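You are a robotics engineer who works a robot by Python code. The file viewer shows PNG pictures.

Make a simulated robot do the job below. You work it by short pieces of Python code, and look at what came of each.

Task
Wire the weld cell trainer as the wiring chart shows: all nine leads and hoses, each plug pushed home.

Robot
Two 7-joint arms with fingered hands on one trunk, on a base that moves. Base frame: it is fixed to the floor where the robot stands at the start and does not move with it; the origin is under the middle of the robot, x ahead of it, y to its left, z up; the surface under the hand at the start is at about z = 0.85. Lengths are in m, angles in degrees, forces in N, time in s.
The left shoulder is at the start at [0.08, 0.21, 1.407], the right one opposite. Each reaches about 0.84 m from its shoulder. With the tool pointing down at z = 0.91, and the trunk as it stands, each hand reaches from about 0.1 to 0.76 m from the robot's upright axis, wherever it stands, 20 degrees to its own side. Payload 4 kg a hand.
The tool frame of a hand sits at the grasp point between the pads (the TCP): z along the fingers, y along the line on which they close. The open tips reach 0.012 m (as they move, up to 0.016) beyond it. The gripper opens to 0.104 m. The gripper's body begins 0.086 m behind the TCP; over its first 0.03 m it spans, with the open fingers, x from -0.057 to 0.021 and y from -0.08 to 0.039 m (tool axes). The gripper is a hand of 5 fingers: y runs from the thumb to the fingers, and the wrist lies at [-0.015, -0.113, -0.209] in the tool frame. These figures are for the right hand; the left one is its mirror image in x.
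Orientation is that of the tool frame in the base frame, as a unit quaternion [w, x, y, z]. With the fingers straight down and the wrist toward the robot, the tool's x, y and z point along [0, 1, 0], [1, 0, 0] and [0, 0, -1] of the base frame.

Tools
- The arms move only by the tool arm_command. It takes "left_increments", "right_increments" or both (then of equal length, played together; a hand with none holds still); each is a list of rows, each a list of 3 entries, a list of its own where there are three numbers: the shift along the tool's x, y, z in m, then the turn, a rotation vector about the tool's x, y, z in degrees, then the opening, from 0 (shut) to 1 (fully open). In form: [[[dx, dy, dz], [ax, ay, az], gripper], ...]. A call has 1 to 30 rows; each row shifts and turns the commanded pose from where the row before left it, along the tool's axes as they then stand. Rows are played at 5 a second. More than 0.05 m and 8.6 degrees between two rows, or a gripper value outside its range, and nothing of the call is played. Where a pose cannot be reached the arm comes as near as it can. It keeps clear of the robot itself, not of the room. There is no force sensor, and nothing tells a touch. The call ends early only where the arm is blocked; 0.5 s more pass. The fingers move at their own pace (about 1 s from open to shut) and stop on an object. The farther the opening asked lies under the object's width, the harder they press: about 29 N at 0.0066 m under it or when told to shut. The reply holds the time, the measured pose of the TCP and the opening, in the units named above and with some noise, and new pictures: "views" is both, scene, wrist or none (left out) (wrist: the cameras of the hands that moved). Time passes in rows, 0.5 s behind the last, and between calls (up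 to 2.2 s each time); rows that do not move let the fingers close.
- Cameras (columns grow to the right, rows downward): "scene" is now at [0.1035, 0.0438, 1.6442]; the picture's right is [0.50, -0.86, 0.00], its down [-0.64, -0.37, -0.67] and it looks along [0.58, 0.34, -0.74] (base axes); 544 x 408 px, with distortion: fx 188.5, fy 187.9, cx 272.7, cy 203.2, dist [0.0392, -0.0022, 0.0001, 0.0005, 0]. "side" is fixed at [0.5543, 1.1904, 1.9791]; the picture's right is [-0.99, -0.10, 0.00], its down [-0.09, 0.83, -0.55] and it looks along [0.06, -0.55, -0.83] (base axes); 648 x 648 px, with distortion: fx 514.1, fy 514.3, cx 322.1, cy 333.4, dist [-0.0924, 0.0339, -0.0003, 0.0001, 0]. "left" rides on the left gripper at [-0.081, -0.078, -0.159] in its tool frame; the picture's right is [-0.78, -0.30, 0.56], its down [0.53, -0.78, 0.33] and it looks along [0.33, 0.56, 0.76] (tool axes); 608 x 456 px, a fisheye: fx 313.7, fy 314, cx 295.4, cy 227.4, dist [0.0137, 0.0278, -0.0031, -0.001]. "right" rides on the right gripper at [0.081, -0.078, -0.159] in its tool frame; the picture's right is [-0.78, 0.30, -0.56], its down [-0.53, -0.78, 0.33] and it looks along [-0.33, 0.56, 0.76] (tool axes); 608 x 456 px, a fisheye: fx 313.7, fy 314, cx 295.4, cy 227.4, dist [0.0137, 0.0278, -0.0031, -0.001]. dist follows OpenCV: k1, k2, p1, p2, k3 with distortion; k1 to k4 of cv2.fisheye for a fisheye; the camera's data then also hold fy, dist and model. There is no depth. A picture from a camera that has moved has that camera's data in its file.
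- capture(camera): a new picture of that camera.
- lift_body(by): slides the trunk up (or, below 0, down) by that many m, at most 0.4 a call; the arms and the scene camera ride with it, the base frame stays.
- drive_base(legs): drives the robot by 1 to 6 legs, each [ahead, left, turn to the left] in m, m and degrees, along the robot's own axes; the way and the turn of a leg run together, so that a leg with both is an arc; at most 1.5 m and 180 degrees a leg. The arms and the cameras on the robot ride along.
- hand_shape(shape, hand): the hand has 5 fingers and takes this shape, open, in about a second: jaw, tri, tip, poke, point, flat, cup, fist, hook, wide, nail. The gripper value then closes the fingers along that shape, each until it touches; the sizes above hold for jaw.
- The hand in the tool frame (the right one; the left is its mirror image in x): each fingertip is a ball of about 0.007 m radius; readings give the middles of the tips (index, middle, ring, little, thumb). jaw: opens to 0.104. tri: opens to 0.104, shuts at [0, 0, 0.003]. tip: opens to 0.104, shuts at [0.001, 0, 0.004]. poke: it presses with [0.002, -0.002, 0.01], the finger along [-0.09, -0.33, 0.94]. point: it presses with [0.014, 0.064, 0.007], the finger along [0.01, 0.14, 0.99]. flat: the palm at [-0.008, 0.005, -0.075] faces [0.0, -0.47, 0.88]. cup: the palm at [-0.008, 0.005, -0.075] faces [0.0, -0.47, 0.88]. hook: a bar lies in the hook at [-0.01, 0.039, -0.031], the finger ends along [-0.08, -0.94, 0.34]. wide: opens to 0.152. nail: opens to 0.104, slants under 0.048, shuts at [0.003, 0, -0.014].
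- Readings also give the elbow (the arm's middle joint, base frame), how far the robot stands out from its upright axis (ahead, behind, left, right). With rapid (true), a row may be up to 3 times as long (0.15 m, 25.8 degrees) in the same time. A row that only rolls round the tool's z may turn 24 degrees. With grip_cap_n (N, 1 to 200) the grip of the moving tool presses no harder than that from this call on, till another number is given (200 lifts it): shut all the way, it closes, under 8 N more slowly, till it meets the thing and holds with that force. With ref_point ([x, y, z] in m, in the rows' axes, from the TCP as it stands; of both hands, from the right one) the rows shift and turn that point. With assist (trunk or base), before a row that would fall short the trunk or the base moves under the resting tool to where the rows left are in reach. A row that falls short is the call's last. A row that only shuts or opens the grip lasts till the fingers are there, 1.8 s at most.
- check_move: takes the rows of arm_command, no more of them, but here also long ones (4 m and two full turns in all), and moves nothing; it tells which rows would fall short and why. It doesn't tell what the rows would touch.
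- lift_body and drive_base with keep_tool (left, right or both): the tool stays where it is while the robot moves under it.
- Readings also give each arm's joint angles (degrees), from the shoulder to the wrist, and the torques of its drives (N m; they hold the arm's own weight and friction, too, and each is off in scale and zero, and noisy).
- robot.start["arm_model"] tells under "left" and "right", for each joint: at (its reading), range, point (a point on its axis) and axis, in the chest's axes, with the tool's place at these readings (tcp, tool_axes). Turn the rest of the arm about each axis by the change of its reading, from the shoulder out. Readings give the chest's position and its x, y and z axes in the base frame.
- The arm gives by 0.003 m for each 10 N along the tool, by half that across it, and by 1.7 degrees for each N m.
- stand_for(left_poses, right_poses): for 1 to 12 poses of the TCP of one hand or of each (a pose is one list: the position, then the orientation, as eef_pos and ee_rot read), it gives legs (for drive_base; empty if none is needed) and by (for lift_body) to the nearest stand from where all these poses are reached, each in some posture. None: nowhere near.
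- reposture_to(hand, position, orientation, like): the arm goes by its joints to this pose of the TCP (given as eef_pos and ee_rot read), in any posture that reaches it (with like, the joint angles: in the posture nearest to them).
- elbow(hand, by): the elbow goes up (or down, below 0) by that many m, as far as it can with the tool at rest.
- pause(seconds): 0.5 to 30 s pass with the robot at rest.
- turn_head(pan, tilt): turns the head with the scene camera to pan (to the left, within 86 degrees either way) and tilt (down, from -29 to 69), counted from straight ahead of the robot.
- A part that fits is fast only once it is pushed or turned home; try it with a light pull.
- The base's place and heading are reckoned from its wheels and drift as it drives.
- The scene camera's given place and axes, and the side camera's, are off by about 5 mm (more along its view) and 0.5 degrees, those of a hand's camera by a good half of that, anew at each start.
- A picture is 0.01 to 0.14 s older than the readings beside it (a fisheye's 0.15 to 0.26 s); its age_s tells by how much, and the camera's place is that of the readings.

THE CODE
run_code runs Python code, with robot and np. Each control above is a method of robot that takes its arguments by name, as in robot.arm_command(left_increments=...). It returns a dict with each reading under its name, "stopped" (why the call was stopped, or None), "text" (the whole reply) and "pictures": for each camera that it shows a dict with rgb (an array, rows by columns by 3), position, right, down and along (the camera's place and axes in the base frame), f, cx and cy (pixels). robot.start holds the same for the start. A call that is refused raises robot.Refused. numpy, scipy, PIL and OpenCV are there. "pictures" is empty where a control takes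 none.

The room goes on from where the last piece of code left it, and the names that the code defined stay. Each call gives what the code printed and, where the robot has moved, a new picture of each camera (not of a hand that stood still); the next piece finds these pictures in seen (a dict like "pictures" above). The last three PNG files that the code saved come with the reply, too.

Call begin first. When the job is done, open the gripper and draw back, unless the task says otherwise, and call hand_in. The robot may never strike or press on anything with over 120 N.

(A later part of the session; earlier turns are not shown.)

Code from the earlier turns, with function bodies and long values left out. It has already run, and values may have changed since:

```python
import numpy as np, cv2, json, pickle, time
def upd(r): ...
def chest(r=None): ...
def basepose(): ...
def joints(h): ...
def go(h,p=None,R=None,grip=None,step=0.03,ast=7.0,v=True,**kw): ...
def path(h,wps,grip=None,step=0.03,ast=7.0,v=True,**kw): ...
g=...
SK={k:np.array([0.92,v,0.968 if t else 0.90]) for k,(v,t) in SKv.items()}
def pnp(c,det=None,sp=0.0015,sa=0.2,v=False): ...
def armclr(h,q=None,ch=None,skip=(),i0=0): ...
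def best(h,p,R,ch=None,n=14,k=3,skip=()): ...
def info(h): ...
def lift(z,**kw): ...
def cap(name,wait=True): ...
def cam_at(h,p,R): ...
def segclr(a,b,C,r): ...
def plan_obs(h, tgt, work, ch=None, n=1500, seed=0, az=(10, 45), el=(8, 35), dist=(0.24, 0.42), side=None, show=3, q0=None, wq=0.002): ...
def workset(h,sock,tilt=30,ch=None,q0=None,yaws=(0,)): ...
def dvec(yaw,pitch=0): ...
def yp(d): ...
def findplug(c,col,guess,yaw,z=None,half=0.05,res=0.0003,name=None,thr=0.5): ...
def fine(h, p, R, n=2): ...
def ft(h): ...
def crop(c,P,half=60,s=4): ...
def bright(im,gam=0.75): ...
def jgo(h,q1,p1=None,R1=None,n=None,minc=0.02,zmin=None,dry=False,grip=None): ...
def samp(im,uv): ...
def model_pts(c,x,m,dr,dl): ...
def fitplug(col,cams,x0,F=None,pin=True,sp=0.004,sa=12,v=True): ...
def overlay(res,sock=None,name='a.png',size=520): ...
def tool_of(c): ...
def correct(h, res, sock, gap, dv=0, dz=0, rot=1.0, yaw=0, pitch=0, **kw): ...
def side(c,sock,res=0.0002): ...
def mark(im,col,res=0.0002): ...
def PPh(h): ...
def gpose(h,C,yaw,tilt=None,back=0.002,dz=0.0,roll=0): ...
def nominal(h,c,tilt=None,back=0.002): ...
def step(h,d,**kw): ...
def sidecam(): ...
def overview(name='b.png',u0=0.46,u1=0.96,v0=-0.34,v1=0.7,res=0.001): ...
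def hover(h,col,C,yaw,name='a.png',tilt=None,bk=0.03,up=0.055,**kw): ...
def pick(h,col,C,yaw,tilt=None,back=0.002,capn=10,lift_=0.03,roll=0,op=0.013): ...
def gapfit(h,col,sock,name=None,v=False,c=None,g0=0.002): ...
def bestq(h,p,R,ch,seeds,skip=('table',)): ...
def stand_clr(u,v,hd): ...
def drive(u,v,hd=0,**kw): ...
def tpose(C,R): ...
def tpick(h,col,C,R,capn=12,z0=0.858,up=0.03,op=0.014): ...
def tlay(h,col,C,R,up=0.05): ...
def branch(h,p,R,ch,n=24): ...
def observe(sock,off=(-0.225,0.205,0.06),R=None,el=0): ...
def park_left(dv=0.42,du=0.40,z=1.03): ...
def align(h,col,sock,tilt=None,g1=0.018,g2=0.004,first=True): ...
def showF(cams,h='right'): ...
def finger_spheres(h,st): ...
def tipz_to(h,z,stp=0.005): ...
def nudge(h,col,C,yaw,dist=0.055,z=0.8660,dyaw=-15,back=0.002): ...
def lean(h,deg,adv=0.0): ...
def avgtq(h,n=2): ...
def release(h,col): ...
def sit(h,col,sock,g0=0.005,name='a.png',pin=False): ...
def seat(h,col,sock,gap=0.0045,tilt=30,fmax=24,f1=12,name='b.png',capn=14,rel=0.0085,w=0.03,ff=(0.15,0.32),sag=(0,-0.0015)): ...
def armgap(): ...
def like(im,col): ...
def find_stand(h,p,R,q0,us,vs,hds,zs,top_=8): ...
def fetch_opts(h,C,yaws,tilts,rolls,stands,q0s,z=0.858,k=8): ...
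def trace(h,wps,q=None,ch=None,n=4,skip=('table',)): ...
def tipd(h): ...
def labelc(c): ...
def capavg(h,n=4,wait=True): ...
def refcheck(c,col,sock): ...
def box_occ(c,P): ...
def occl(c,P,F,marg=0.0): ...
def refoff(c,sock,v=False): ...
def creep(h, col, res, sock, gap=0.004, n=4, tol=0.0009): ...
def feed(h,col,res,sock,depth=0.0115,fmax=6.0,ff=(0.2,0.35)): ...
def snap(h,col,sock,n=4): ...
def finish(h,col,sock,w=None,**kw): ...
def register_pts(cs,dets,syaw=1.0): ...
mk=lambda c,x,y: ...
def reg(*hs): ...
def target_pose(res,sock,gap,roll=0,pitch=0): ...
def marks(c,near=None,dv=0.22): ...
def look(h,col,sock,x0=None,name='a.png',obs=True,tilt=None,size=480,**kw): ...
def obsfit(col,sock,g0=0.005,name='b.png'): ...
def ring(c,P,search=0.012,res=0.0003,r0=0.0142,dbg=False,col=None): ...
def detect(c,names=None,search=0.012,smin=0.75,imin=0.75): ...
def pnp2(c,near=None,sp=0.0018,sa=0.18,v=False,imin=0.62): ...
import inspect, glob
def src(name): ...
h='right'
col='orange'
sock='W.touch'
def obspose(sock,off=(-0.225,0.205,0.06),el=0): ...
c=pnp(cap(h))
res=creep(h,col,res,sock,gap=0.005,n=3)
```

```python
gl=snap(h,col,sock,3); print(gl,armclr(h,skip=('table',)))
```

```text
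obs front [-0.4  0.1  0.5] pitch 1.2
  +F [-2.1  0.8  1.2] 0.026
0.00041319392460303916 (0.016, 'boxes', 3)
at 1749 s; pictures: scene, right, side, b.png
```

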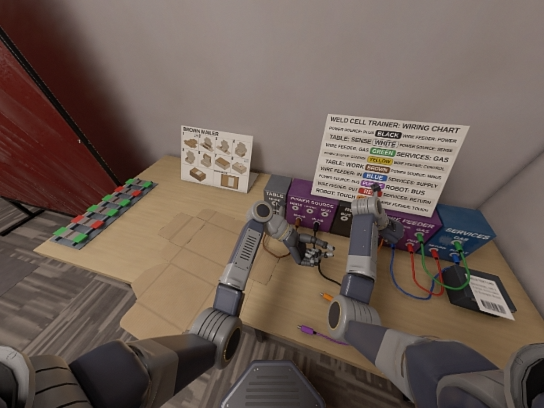

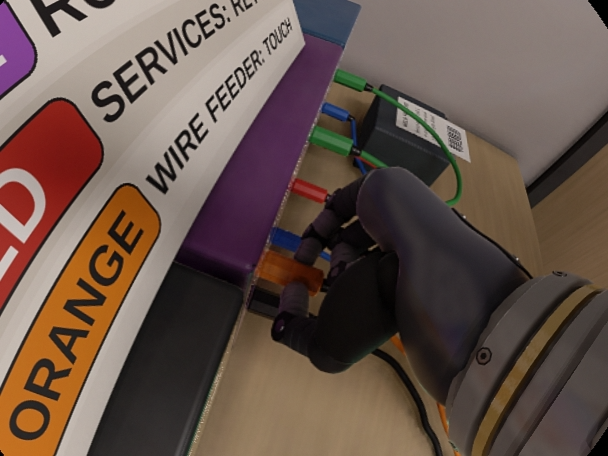

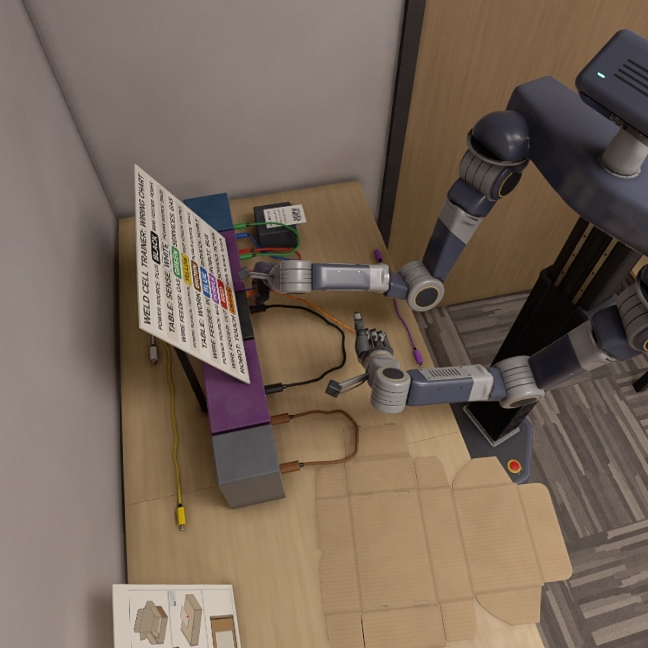

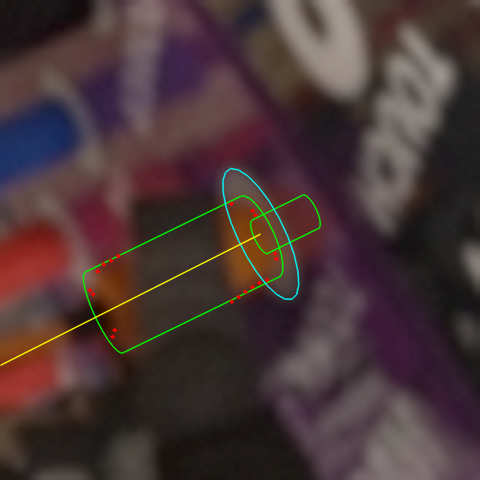

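```python
gp=finish(h,col,sock); print(gp,g.seated); info(h)
```

```text
fit C [0.9018 0.1514 0.9686] yaw -0.9 pitch 0.8 sd [0.1 0.1 0.1] [0.5 0.6] n [(46, 0), (46, 0)] dr,dl [-0.6 -1.  -1.  -1.5] rms 0.34
  front [-0.2  1.1  0.8] tail [-36.2   1.7   0.3]
push dp [ 2.9 -1.4  0.4] cmd [4.  0.1 0.3] F [2.  0.  0.8] gap 0.7
push dp [ 2.9 -1.6  0.5] cmd [6.  0.2 0.4] F [3.5 1.4 1. ] gap 0.6
push dp [ 3.2 -3.3  0.6] cmd [8.  0.2 0.5] F [6.  2.2 2.3] gap 0.4
push dp [ 3.5 -2.9  1. ] cmd [10.   0.3  0.6] F [9.3 1.5 3.2] gap 0.4
push dp [ 3.6 -3.3  0.2] cmd [12.   0.4  0.8] F [11.9  1.9  4.3] gap -0.5
end dp [ 3.4 -3.8 -0.4] cmd [14.   0.4  0.8] F [13.5  3.1  6.9] gap 0.3 w 0.0032 0.0042
gap pushed 0.3 after 0.3
0.3 {'S.supply': 'blue', 'W.in': 'blue', 'S.return': 'red', 'W.out': 'red', 'P.plus': 'black', 'W.power': 'black', 'T.work': 'brown', 'P.minus': 'brown', 'W.gas': 'green', 'S.gas': 'green', 'W.touch': 'orange'}
right p [0.8637 0.1509 1.0088] err [-1.   0.3 -0.7] [-0. -0. -0.] w 0.028 q [-10.  25.  25.  95. -48. -87.  92.] elb [0.48 0.27 1.03] clr (0.113, 'boxes', 12)
at 1776 s; pictures: scene, right, side, a.png, b.png
```

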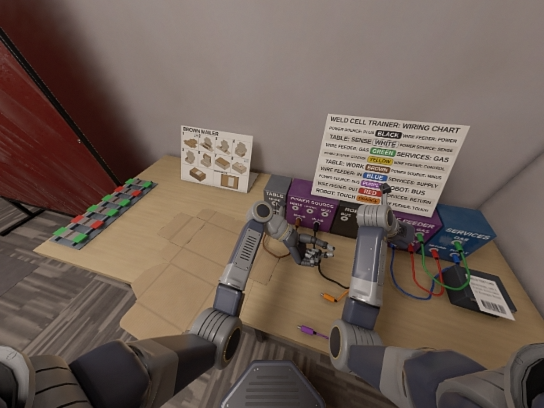

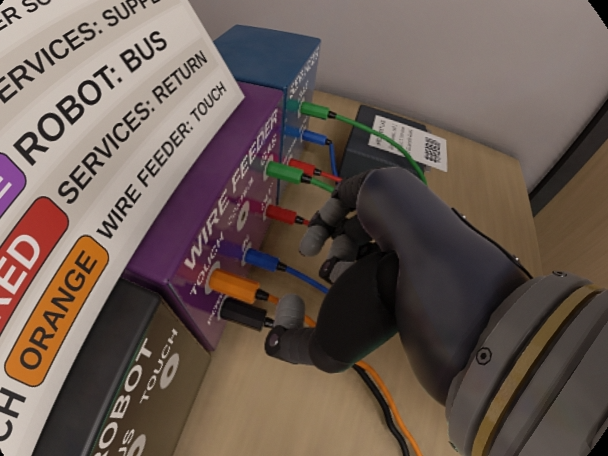

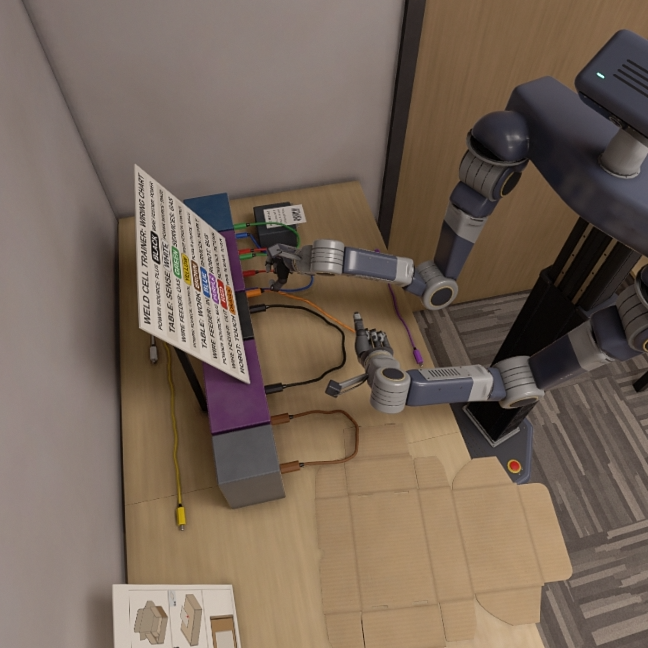

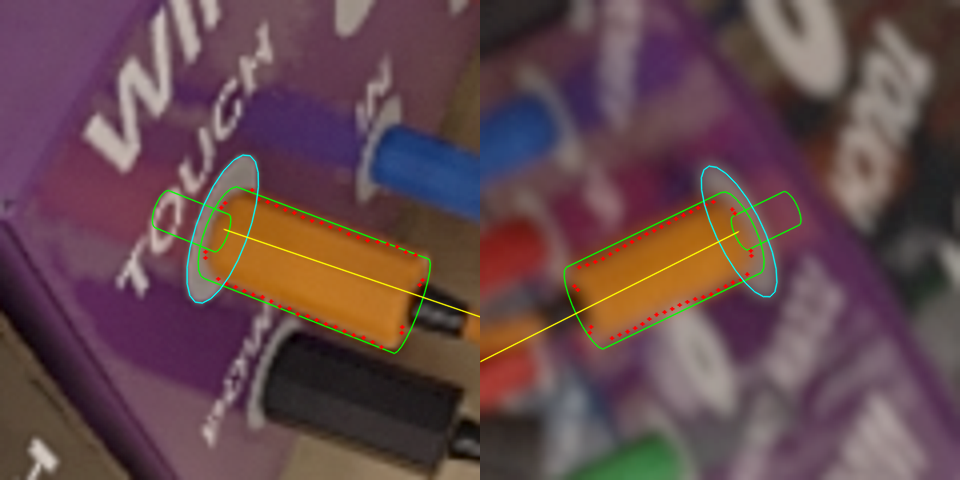

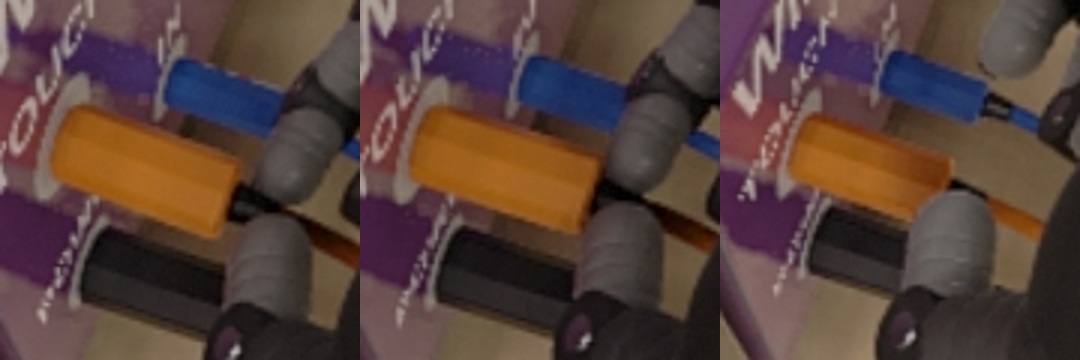

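```python
step(h,[-0.05,0,0.02]); park_left(); c=overview(); print(findplug(c,'orange',[0.63,0.30],120,name='a.png',half=0.07))
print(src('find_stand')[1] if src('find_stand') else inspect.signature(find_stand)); print(src('branch')[1] if src('branch') else ''); print(src('best')[1] if src('best') else '')
```

```text
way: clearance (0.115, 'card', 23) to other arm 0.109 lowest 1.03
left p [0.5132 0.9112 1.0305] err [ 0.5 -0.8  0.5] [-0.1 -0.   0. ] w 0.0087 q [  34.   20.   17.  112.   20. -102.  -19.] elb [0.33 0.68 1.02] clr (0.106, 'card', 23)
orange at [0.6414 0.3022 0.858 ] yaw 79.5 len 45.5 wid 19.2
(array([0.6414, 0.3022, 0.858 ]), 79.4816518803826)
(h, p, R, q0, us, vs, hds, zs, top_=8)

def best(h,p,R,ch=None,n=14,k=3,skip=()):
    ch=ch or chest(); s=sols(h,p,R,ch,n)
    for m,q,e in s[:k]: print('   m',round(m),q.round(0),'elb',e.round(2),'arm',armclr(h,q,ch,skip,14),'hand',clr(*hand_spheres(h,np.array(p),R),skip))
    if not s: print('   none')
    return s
at 1782 s; pictures: scene, right, left, side, b.png, a.png
```

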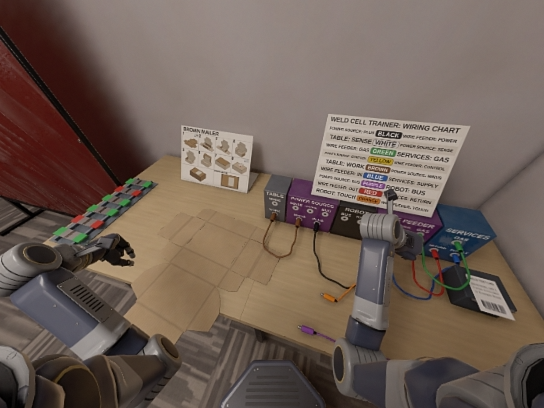

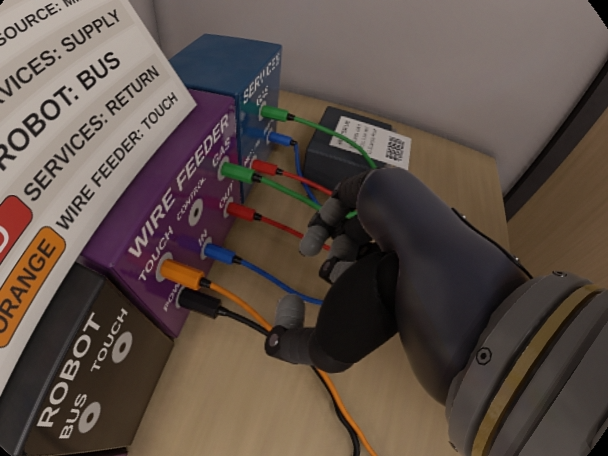

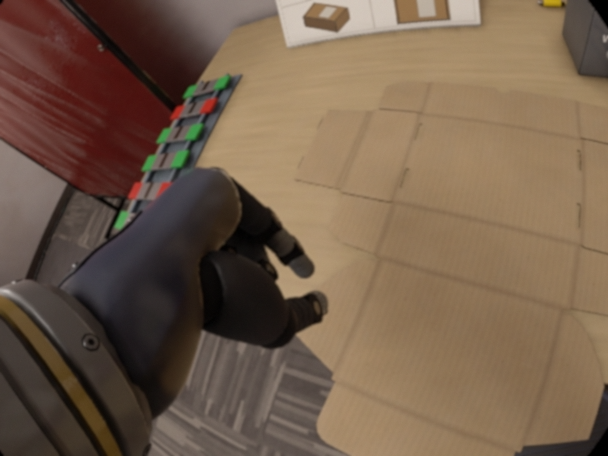

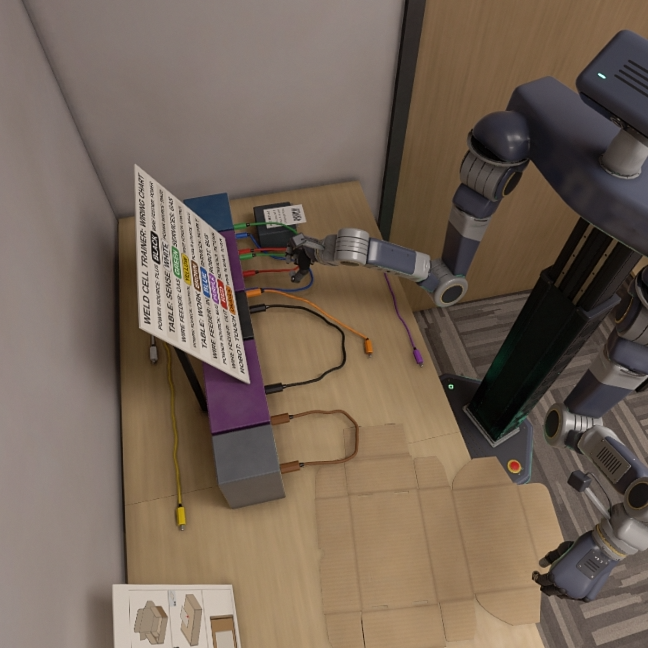

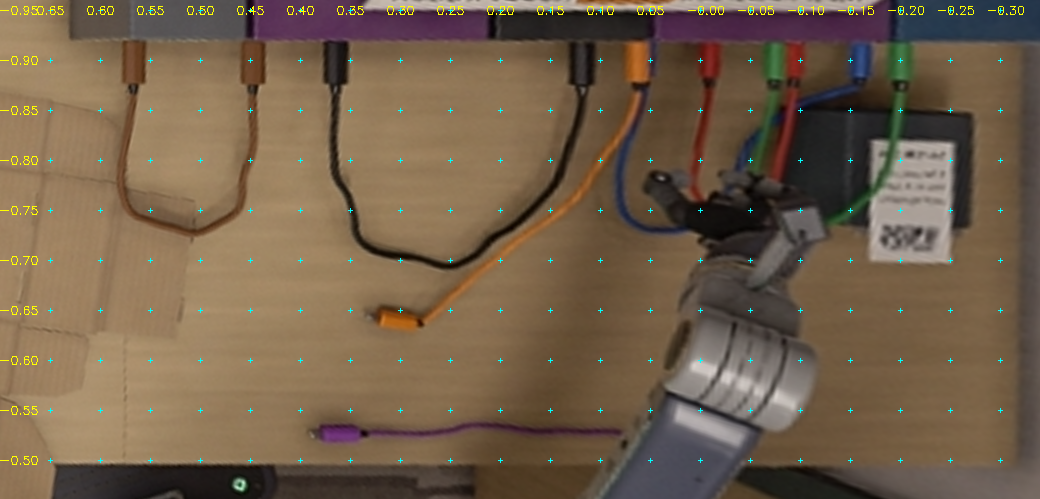

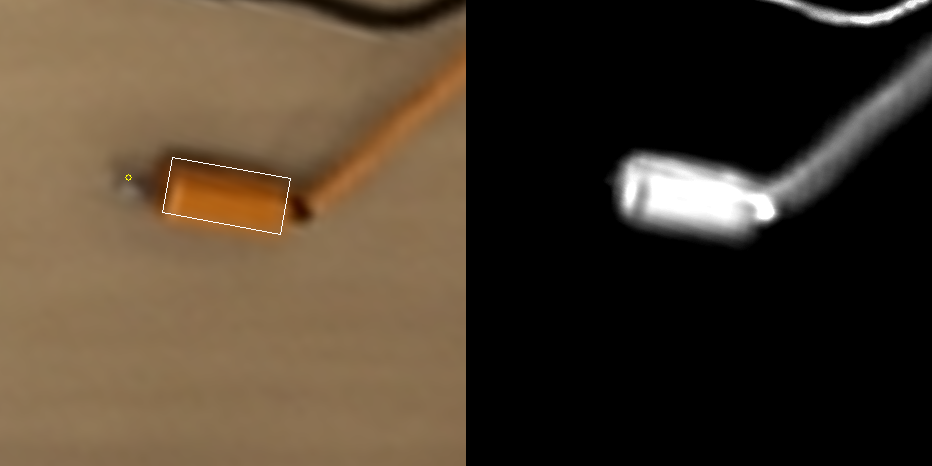

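```python
C=np.array([0.6414,0.3022,0.858]); yaw=79.5
p,R=gpose(h,C,yaw,28,0.005)
print(chest()[0] if isinstance(chest(),tuple) else chest())
s=best(h,p,R)
find_stand(h,p,R,joints(h),[0.14,0.2,0.25],[0.39,0.46,0.52],[0,17],[1.31,1.38])
```

```text
[0.2551 0.3912 1.311 ]
   m 33 [ 22. -33.  -2. 110.  26. -38.   2.] elb [0.21 0.22 1.07] arm (0.103, 'table', 14) hand (0.001, 'table', 3)
   m 33 [ 33. -33.  -8. 110.  29. -41.  -7.] elb [0.22 0.26 1.07] arm (0.103, 'table', 14) hand (0.001, 'table', 3)
   m 27 [ 70. -39. -22. 110.  31. -52. -33.] elb [0.26 0.37 1.09] arm (0.103, 'table', 14) hand (0.001, 'table', 3)
(69, 0.14, 0.39, 0, 1.38, array([-13.,   4.,   7.,  71.,  20., -33.,  13.]), (0.057, 'table', 12), (0.137, 'bench'))
(69, 0.14, 0.46, 0, 1.38, array([  1.,   4.,   7.,  71.,  33., -39.,  -7.]), (0.057, 'table', 12), (0.137, 'bench'))
(67, 0.14, 0.52, 0, 1.38, array([ 26.,   6.,  -9.,  69.,  40., -44., -18.]), (0.057, 'table', 12), (0.137, 'bench'))
(64, 0.14, 0.52, 17, 1.38, array([ 40.,  -2.,   6.,  77.,  44., -51., -30.]), (0.057, 'table', 12), (0.116, 'bench'))
(62, 0.2, 0.52, 0, 1.38, array([ 18.,  -4.,   4.,  79.,  42., -47., -24.]), (0.057, 'table', 12), (0.092, 'leg'))
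(61, 0.14, 0.39, 0, 1.31, array([ -8.,   3.,   2.,  86.,  15., -45.,  20.]), (0.057, 'table', 12), (0.137, 'bench'))
(61, 0.14, 0.46, 0, 1.31, array([-27.,   3.,  36.,  86.,  25., -51.,   1.]), (0.057, 'table', 12), (0.137, 'bench'))
(60, 0.14, 0.46, 17, 1.38, array([ 23.,  -6.,   9.,  80.,  40., -42., -17.]), (0.057, 'table', 12), (0.116, 'bench'))
at 1782 s; pictures: none, as the robot has not moved
```

```python
drive(0.14,0.46,8); lift(1.35)
go(h,*gpose(h,[0.78,0.26,1.03],45,22,0)); reg()
trace(h,[gpose(h,[0.70,0.28,0.97],70,28,0),gpose(h,C,yaw,28,0.03,0.055),gpose(h,C,yaw,28,0.005)])
fp=hover(h,col,C,yaw,tilt=28)
```

```text
base [0.1403 0.4605 8.3997] (0.072, 'leg') []
chest [0.1428 0.4603 1.3469] []
right p [0.7806 0.2628 1.0154] err [-1.8  1.8 -0.7] [-0.3  0.3  0.3] w 0.028 q [ -8.  28.  19.  86. -19. -71.  47.] elb [0.36 0.3  1.07] clr (0.19, 'table', 23)
register n [10] shift mm [ 0.7  3.7 -1.4] yaw 0.25 rms 0.08
register n [10] shift mm [ 0.1 -0.  -0.1] yaw 0.0 rms 0.07
base [0.1402 0.4606 8.656 ]
   [0.702 0.283 0.956] [ -2.   9.  21.  95.  15. -62.  16.] 0.0001 (0.178, 'boxes', 1)
   [0.638 0.276 0.899] [  0.  -3.  23.  94.  31. -57.  -4.] 0.0 (0.238, 'boxes', 1)
   [0.642 0.301 0.844] [ -2.  -3.  20.  84.  32. -45.  -5.] 0.0 (0.233, 'boxes', 1)
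right p [0.636  0.2769 0.8988] err [-1.6  0.6 -0.6] [-0.3 -0.   0.3] w 0.0297 q [  1.  -3.  23.  94.  32. -57.  -5.] elb [0.22 0.27 1.05] clr (0.112, 'table', 12)
pnp n 11 rms 0.041 dp mm [ 0.7 -1.2  0.6] da [ 0.1   0.1  -0.08]
orange at [0.6392 0.3039 0.858 ] yaw 82.5 len 37.8 wid 17.8
at 1791 s; pictures: scene, right, left, side, a.png
```

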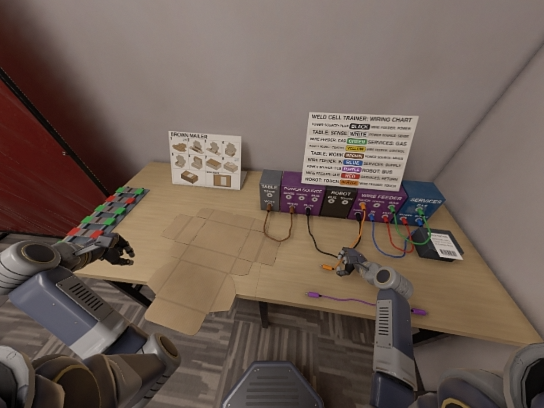

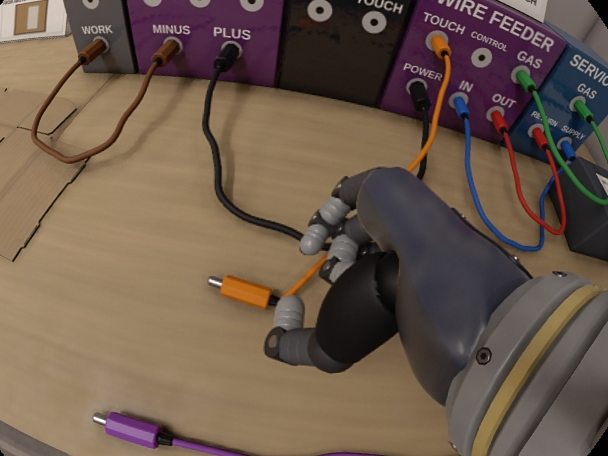

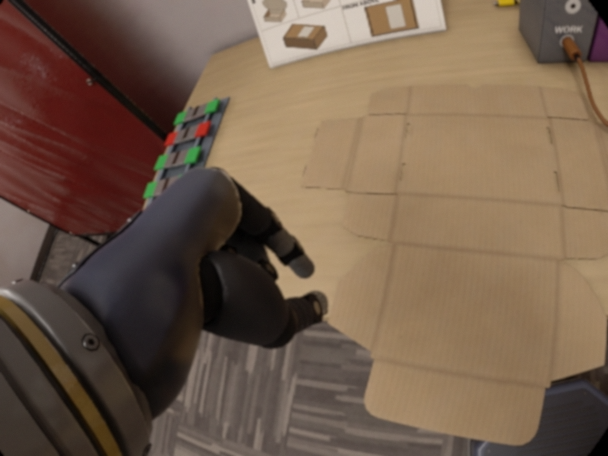

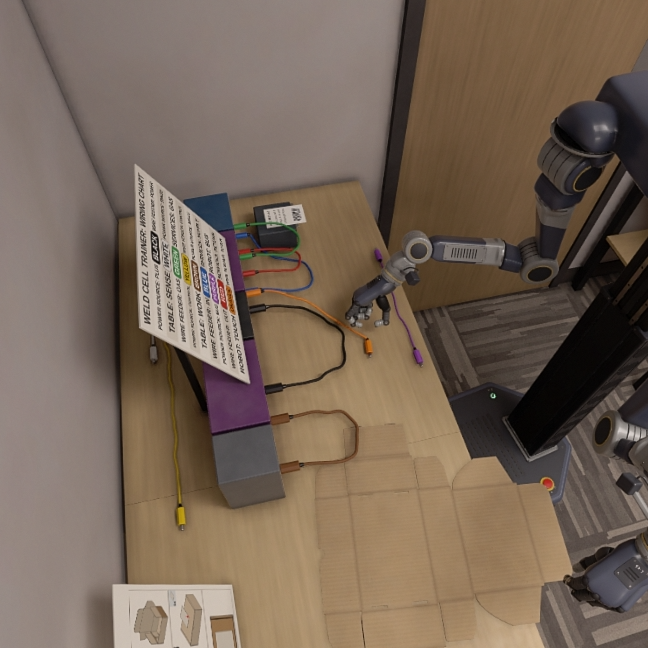

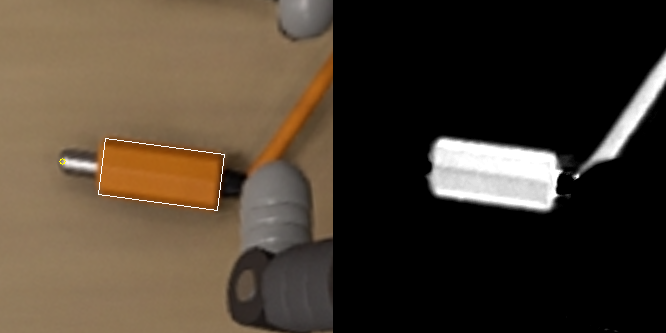

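```python
pick(h,col,fp[0],fp[1],tilt=28,back=0.004); print(tipd(h))
```

```text
dz 0.0025 tips z [0.8606 0.8617] F [ 0.3  1.  -3. ]
held (0.0093, [0.0034, 0.0107, -0.0133], [0.0038, -0.014, -0.0146])
right p [0.6388 0.3038 0.8745] err [-1.  -0.4 -1.4] [ 0.2 -0.2  0.3] w 0.0094 q [ -1.  -2.  21.  89.  33. -52.  -7.] elb [0.22 0.27 1.05] clr (0.088, 'table', 12)
lifted (0.0094, [0.0034, 0.0107, -0.0133], [0.0038, -0.014, -0.0146])
0.0247
at 1802 s; pictures: scene, right, side
```

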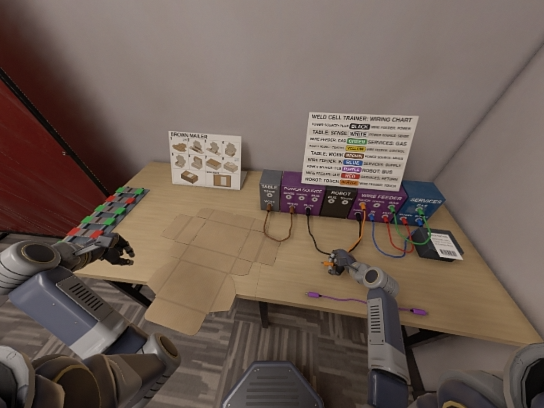

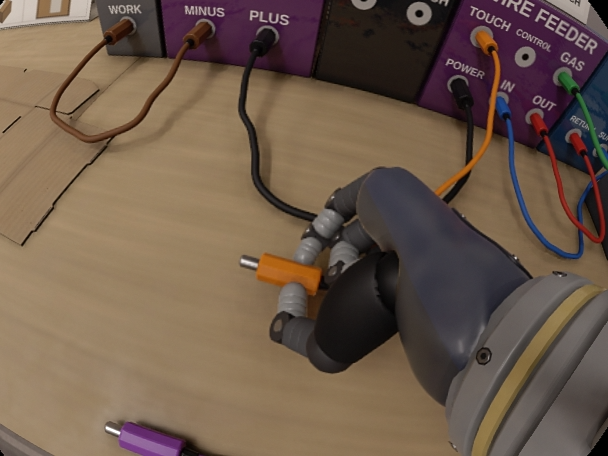

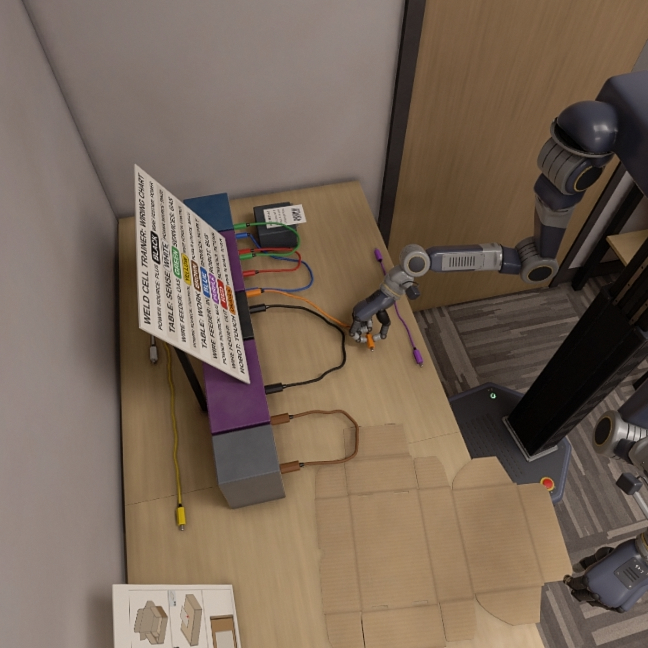

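```python
sock='R.touch'
go(h,grip=0.0,grip_cap_n=12,v=False)
wps=[gpose(h,[0.68,0.305,0.93],70,28,0),gpose(h,[0.745,0.30,0.97],42,28,0),gpose(h,[0.80,0.265,0.975],15,28,0),gpose(h,SK[sock]+[-0.075,0.004,0.002],0,28,0)]
trace(h,wps); path(h,wps,step=0.012,ast=4); print(tipd(h))
observe(sock,el=8); print(armgap())
g.inhand=None; c=pnp(cap(h)); res=look(h,col,sock,x0=nominal(h,c,22,0.004))
```

```text
[0.682 0.308 0.916] [ -5.   3.  17.  93.  14. -53.  21.] 0.0 (0.198, 'boxes', 1)
   [0.749 0.302 0.956] [-12.  15.  15.  87. -21. -60.  66.] 0.0 (0.146, 'boxes', 0)
   [0.804 0.265 0.961] [-13.  31.  17.  68. -44. -69.  95.] 0.0 (0.096, 'boxes', 29)
   [0.849 0.23  0.956] [ -8.  45.  17.  44. -54. -70. 112.] 0.0001 (0.051, 'boxes', 29)
right p [0.8492 0.2312 0.957 ] err [0.3 1.2 0.6] [ 0.4 -0.1  0.1] w 0.0093 q [ -9.  44.  18.  46. -54. -69. 112.] elb [0.44 0.33 1.12] clr (0.105, 'boxes', 15)
0.0247
way: clearance (0.115, 'boxes', 15) to other arm 0.032 lowest 1.056
left p [0.6971 0.4193 1.0548] err [ 2.2 -2.3 -1.1] [ 0.4 -0.3 -0.1] w 0.0087 q [-22.  50.  26.  41.  40. -97.  92.] elb [0.4  0.62 1.14] clr (0.117, 'boxes', 15)
(0.031, (np.int64(33), np.int64(14)))
fit C [0.8513 0.231  0.969 ] yaw 3.1 pitch 1.4 sd [0.4 0.2 0.3] [0.9 1.5] n [(29, 5), (20, 0)] dr,dl [-0.8 -0.3  0.4 -1.2] rms 0.7
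  tip-socket mm [-38.7   5.7   1.7] yp [3.1 1.4] in hand [ 4.7 -2.1  2.3] [ 0.89  -0.05   0.453] tips 0.0247 rings/marks [(5, 0), (3, 2)] off [ 0.5 -0.8  0.7]
at 1813 s; pictures: scene, right, left, side, a.png
```

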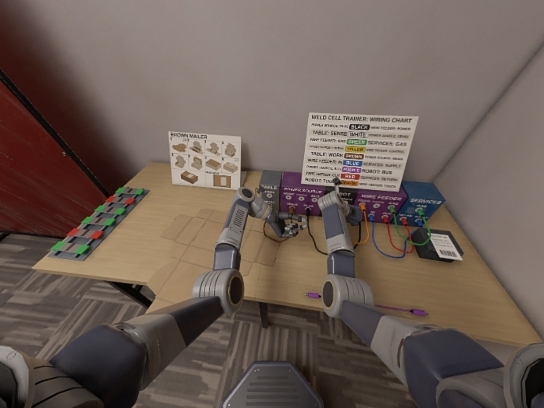

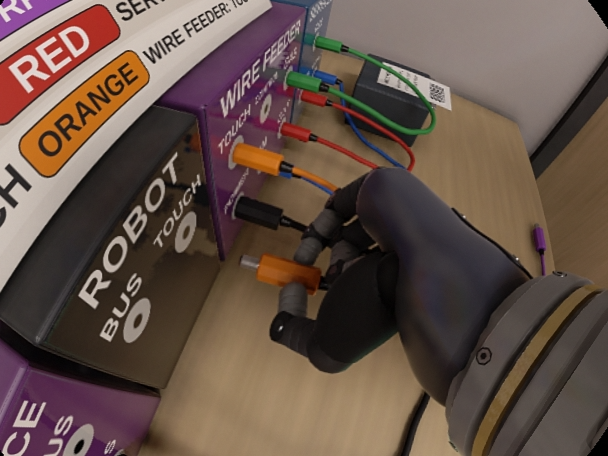

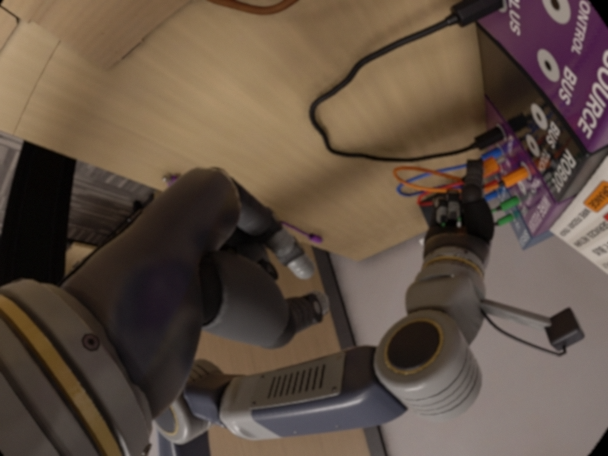

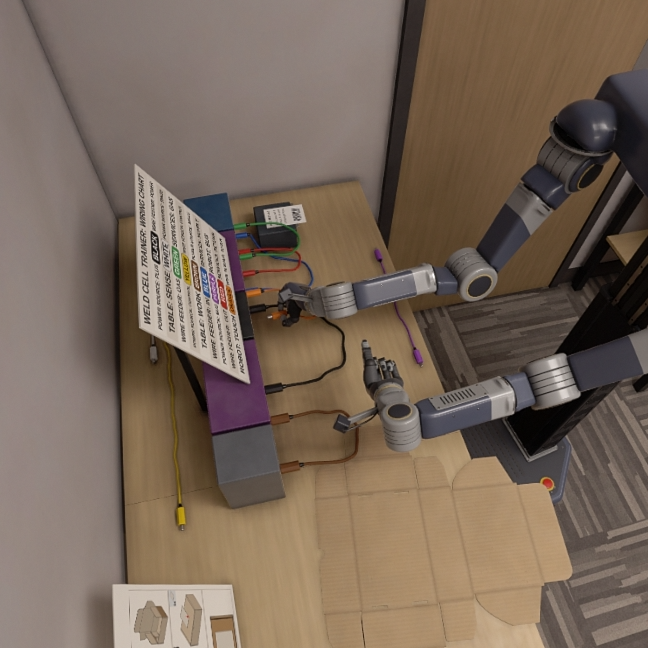

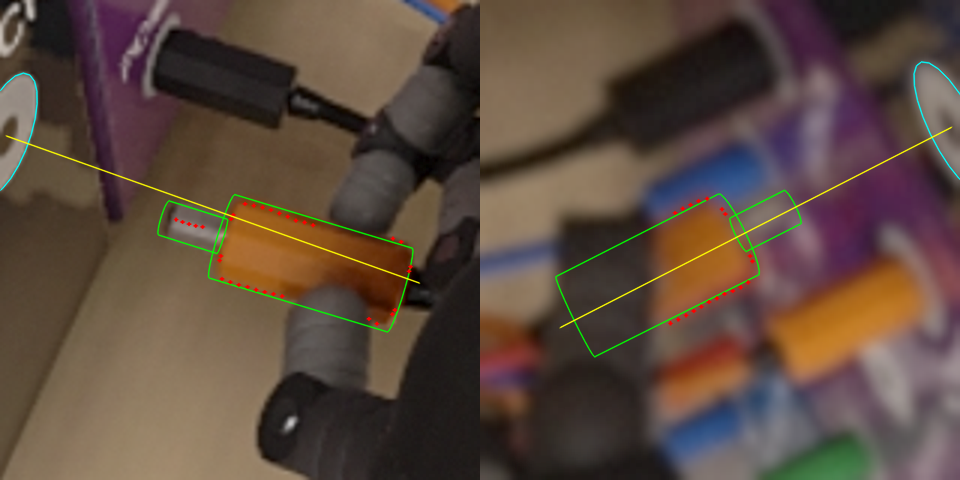

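```python
b=basepose(); drive(0.225,b[1]+0.005,b[2],keep_tool='both'); reg('right','left'); info(h); print(armgap())
res=look(h,col,sock,name=None)
correct(h,res,sock,0.018,rot=0.6); res=look(h,col,sock,name=None)
res=creep(h,col,res,sock,gap=0.005,n=4); print(armclr(h,skip=('table',)),armgap(),ft(h))
```

```text
base [0.2257 0.4643 8.256 ] (0.076, 'leg') []
register n [4, 2] shift mm [ 0.1 -2.3 -0.6] yaw 0.21 rms 0.47
register n [4, 2] shift mm [ 0.  -0.1 -0.1] yaw 0.03 rms 0.45
base [0.2248 0.459  8.4917]
right p [0.8509 0.2274 0.9546] err [ 0.8 -0.4  0.3] [0.  0.2 0.1] w 0.0093 q [-15.  27.  20.  73. -49. -76. 106.] elb [0.44 0.31 1.07] clr (0.103, 'boxes', 15)
(0.032, (np.int64(33), np.int64(14)))
fit C [0.8517 0.2309 0.969 ] yaw 3.6 pitch 0.9 sd [0.2 0.2 0.3] [0.9 1.7] n [(29, 5), (19, 0)] dr,dl [-0.7 -0.   0.3 -0.7] rms 0.69
  tip-socket mm [-38.3   5.8   1.4] yp [3.6 0.9] in hand [ 4.3 -1.9  2.6] [ 0.887 -0.058  0.458] tips 0.0247 rings/marks [(6, 0), (3, 3)] off [-0.2  0.7  1. ]
correct: turn 2.2 shift [20.  -4.6 -1.1]
right p [0.8715 0.222  0.9518] err [ 1.4 -1.2 -1.4] [0.2 0.2 0. ] w 0.0093 q [-13.  32.  20.  66. -51. -76. 108.] elb [0.46 0.33 1.09] clr (0.083, 'boxes', 12)
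fit C [0.8718 0.2251 0.965 ] yaw 2.8 pitch 3.5 sd [0.2 0.2 0.3] [0.7 1.1] n [(29, 4), (20, 0)] dr,dl [-0.6 -0.4 -0.6 -1.1] rms 0.64
  tip-socket mm [-18.3  -0.4  -1.1] yp [2.8 3.5] in hand [ 3.8 -1.   4.4] [ 0.91  -0.083  0.406] tips 0.0247 rings/marks [(3, 4), (3, 1)] off [-1.3  1.5  2. ]
  tip-socket mm [-11.8   0.4   0.2] yp [3.  1.4] in hand [ 4.3 -1.5  3.5] [ 0.894 -0.086  0.44 ] tips 0.0247 rings/marks [(3, 4), (3, 1)] off [0.1 0.8 0.7]
  tip-socket mm [-4.5  0.7  0.8] yp [2.2 0.3] in hand [ 5.  -1.4  3.2] [ 0.886 -0.072  0.458] tips 0.0247 rings/marks [(3, 4), (2, 1)] off [0.2 0.1 1. ]
  tip-socket mm [-4.2  0.4 -0.5] yp [2.6 0.1] in hand [ 4.9 -1.5  3.3] [ 0.884 -0.077  0.46 ] tips 0.0247 rings/marks [(2, 4), (3, 1)] off [-0.2  1.3  1.1]
(0.034, 'boxes', 3) (0.042, (np.int64(33), np.int64(27))) (0.0093, [0.0034, 0.0107, -0.0133], [0.0038, -0.014, -0.0146])
at 1823 s; pictures: scene, right, side, a.png
```

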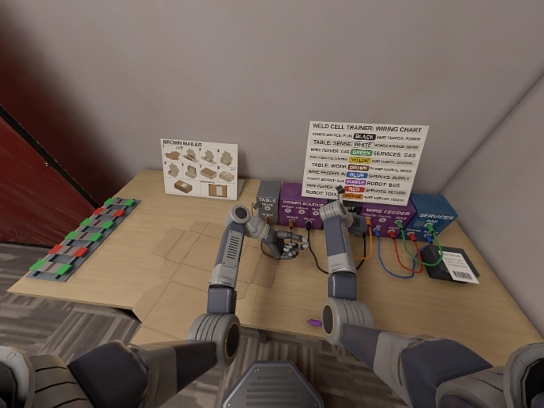

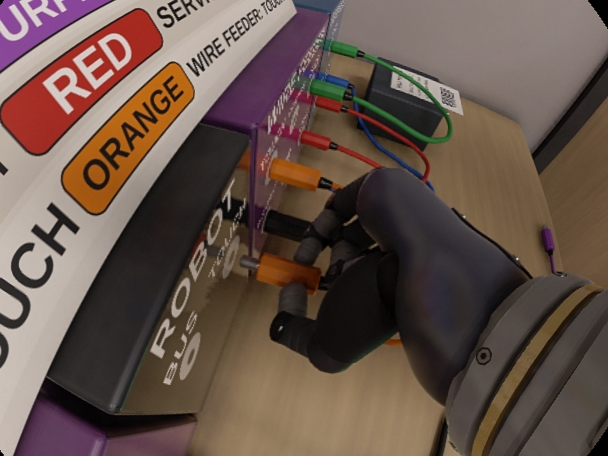

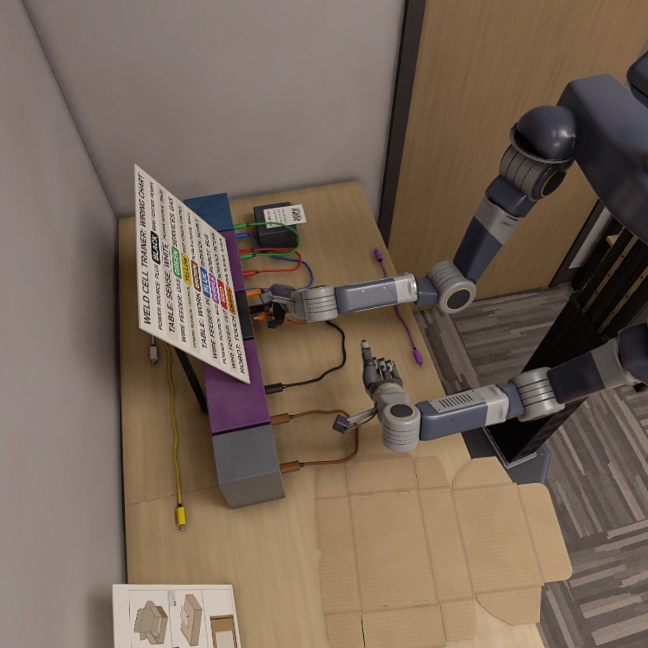

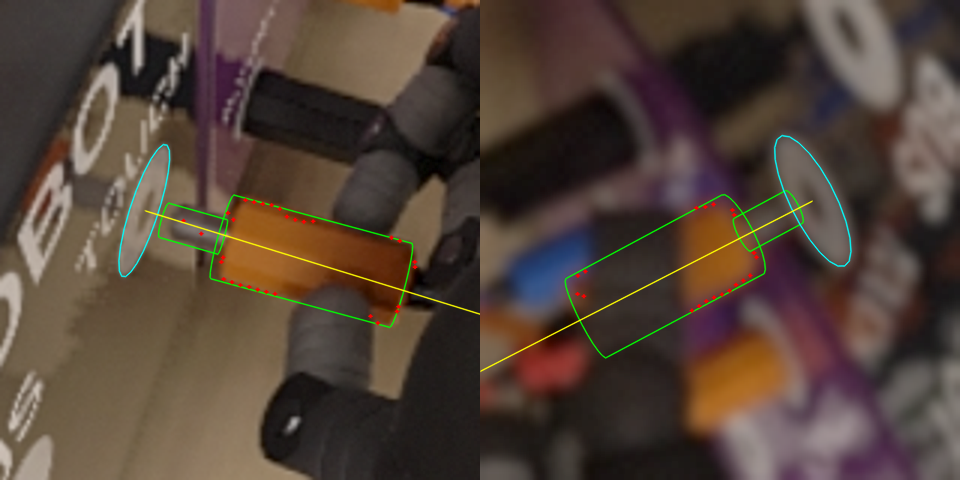

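```python
d=feed(h,col,res,sock,depth=0.0095); gl,r=obsfit(col,sock)
if 0.002<gl<0.007: gl=snap(h,col,sock,3)
print(gl,armclr(h,skip=('table',)))
```

```text
feed [(-1.3, 1.0, 0.4, 0.1), (-0.4, 2.1, 1.7, 0.8), (1.0, 1.0, 1.2, 0.6), (2.7, 1.6, 1.7, 1.4), (4.2, 2.2, 0.6, 2.3), (5.2, 1.2, 1.4, 1.4), (7.5, 1.5, 1.5, 2.1), (7.4, 1.1, 1.8, 2.4), (9.2, 0.7, 2.9, 4.6), (10.1, 1.3, 2.7, 5.7)] 0.0248
  obs front [-5.9  0.2  0.9] pitch -3.3
  obs front [-5.2  0.3  0.8] pitch -3.3
  +F [1.2 0.4 0.8] 0.0248
  obs front [-4.6  0.4  0.9] pitch -3.2
  +F [2.4 0.2 2. ] 0.0248
  obs front [-1.6  0.3  0.9] pitch -2.6
  +F [ 0.8 -0.5  2.8] 0.0248
0.0016277898041043848 (0.017, 'boxes', 3)
at 1834 s; pictures: scene, right, side, b.png
```

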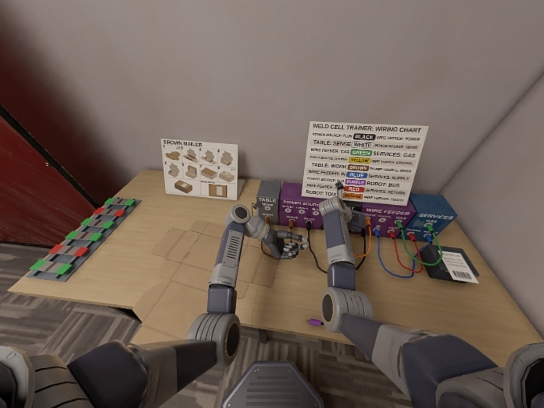

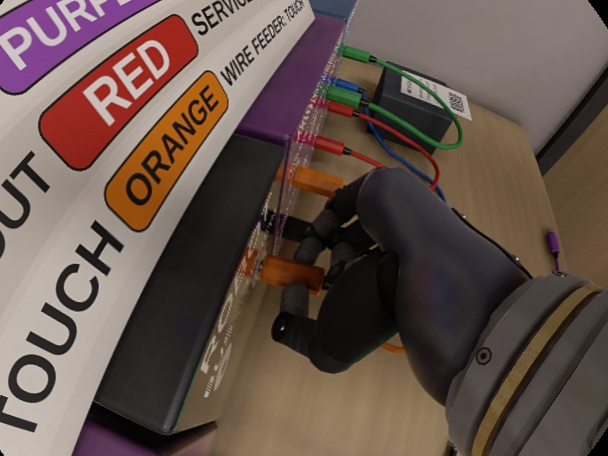

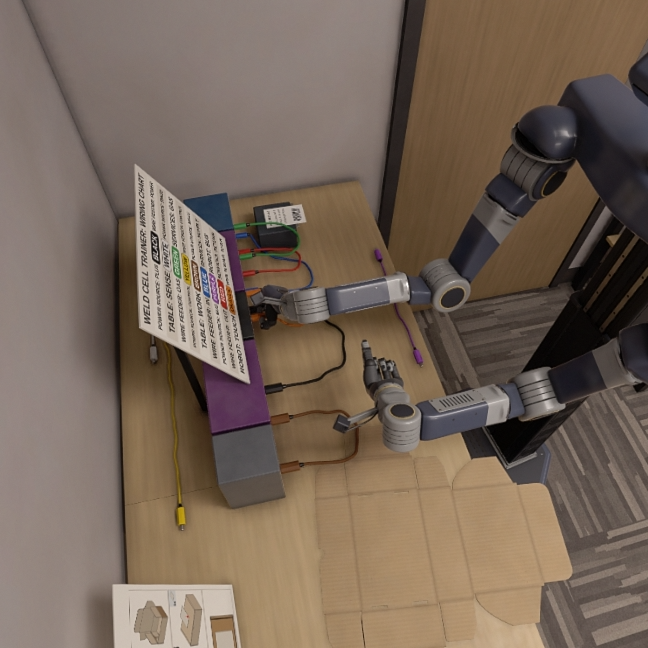

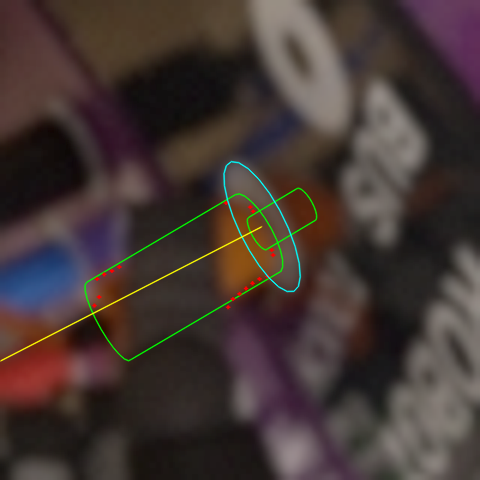

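```python
step(h,[0.001,0,-0.0005],check=False,tol=0.025)
gp=finish(h,col,sock); print(gp,g.seated); info(h)
```

```text
fit C [0.9015 0.2278 0.9692] yaw 0.4 pitch -0.1 sd [0.2 0.1 0.1] [0.4 0.6] n [(46, 0), (46, 0)] dr,dl [-0.5 -0.8 -0.5 -1.3] rms 0.34
  front [-0.5  0.9  1.1] tail [-36.5   0.7   1.2]
push dp [ 2.4  0.2 -1.2] cmd [4.  0.1 0.3] F [ 2.4 -0.6  0.7] gap -1.1
push dp [ 3.3 -2.4  0.4] cmd [6.  0.2 0.4] F [4.4 0.1 2.9] gap -1.4
push dp [ 1.8 -2.4 -0.3] cmd [8.  0.2 0.5] F [6.2 0.6 3.6] gap -2.1
push dp [ 2.  -2.5 -0.5] cmd [10.   0.3  0.6] F [8.6 0.8 4.4] gap -3.4
push dp [ 2.  -2.3 -0.6] cmd [12.   0.4  0.8] F [10.5  2.2  6.8] gap -1.1
end dp [ 2.1 -2.6 -0.8] cmd [14.   0.4  0.8] F [12.3  2.1  8.5] gap -1.0 w 0.0021 0.0035
gap pushed -1.3 after -1.2
-1.2 {'S.supply': 'blue', 'W.in': 'blue', 'S.return': 'red', 'W.out': 'red', 'P.plus': 'black', 'W.power': 'black', 'T.work': 'brown', 'P.minus': 'brown', 'W.gas': 'green', 'S.gas': 'green', 'W.touch': 'orange', 'R.touch': 'orange'}
right p [0.8622 0.2266 1.0058] err [1.  1.2 2. ] [ 0. -0. -0.] w 0.0276 q [-15.  30.  19.  77. -49. -81. 102.] elb [0.46 0.32 1.08] clr (0.113, 'boxes', 12)
at 1862 s; pictures: scene, right, side, a.png, b.png
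```

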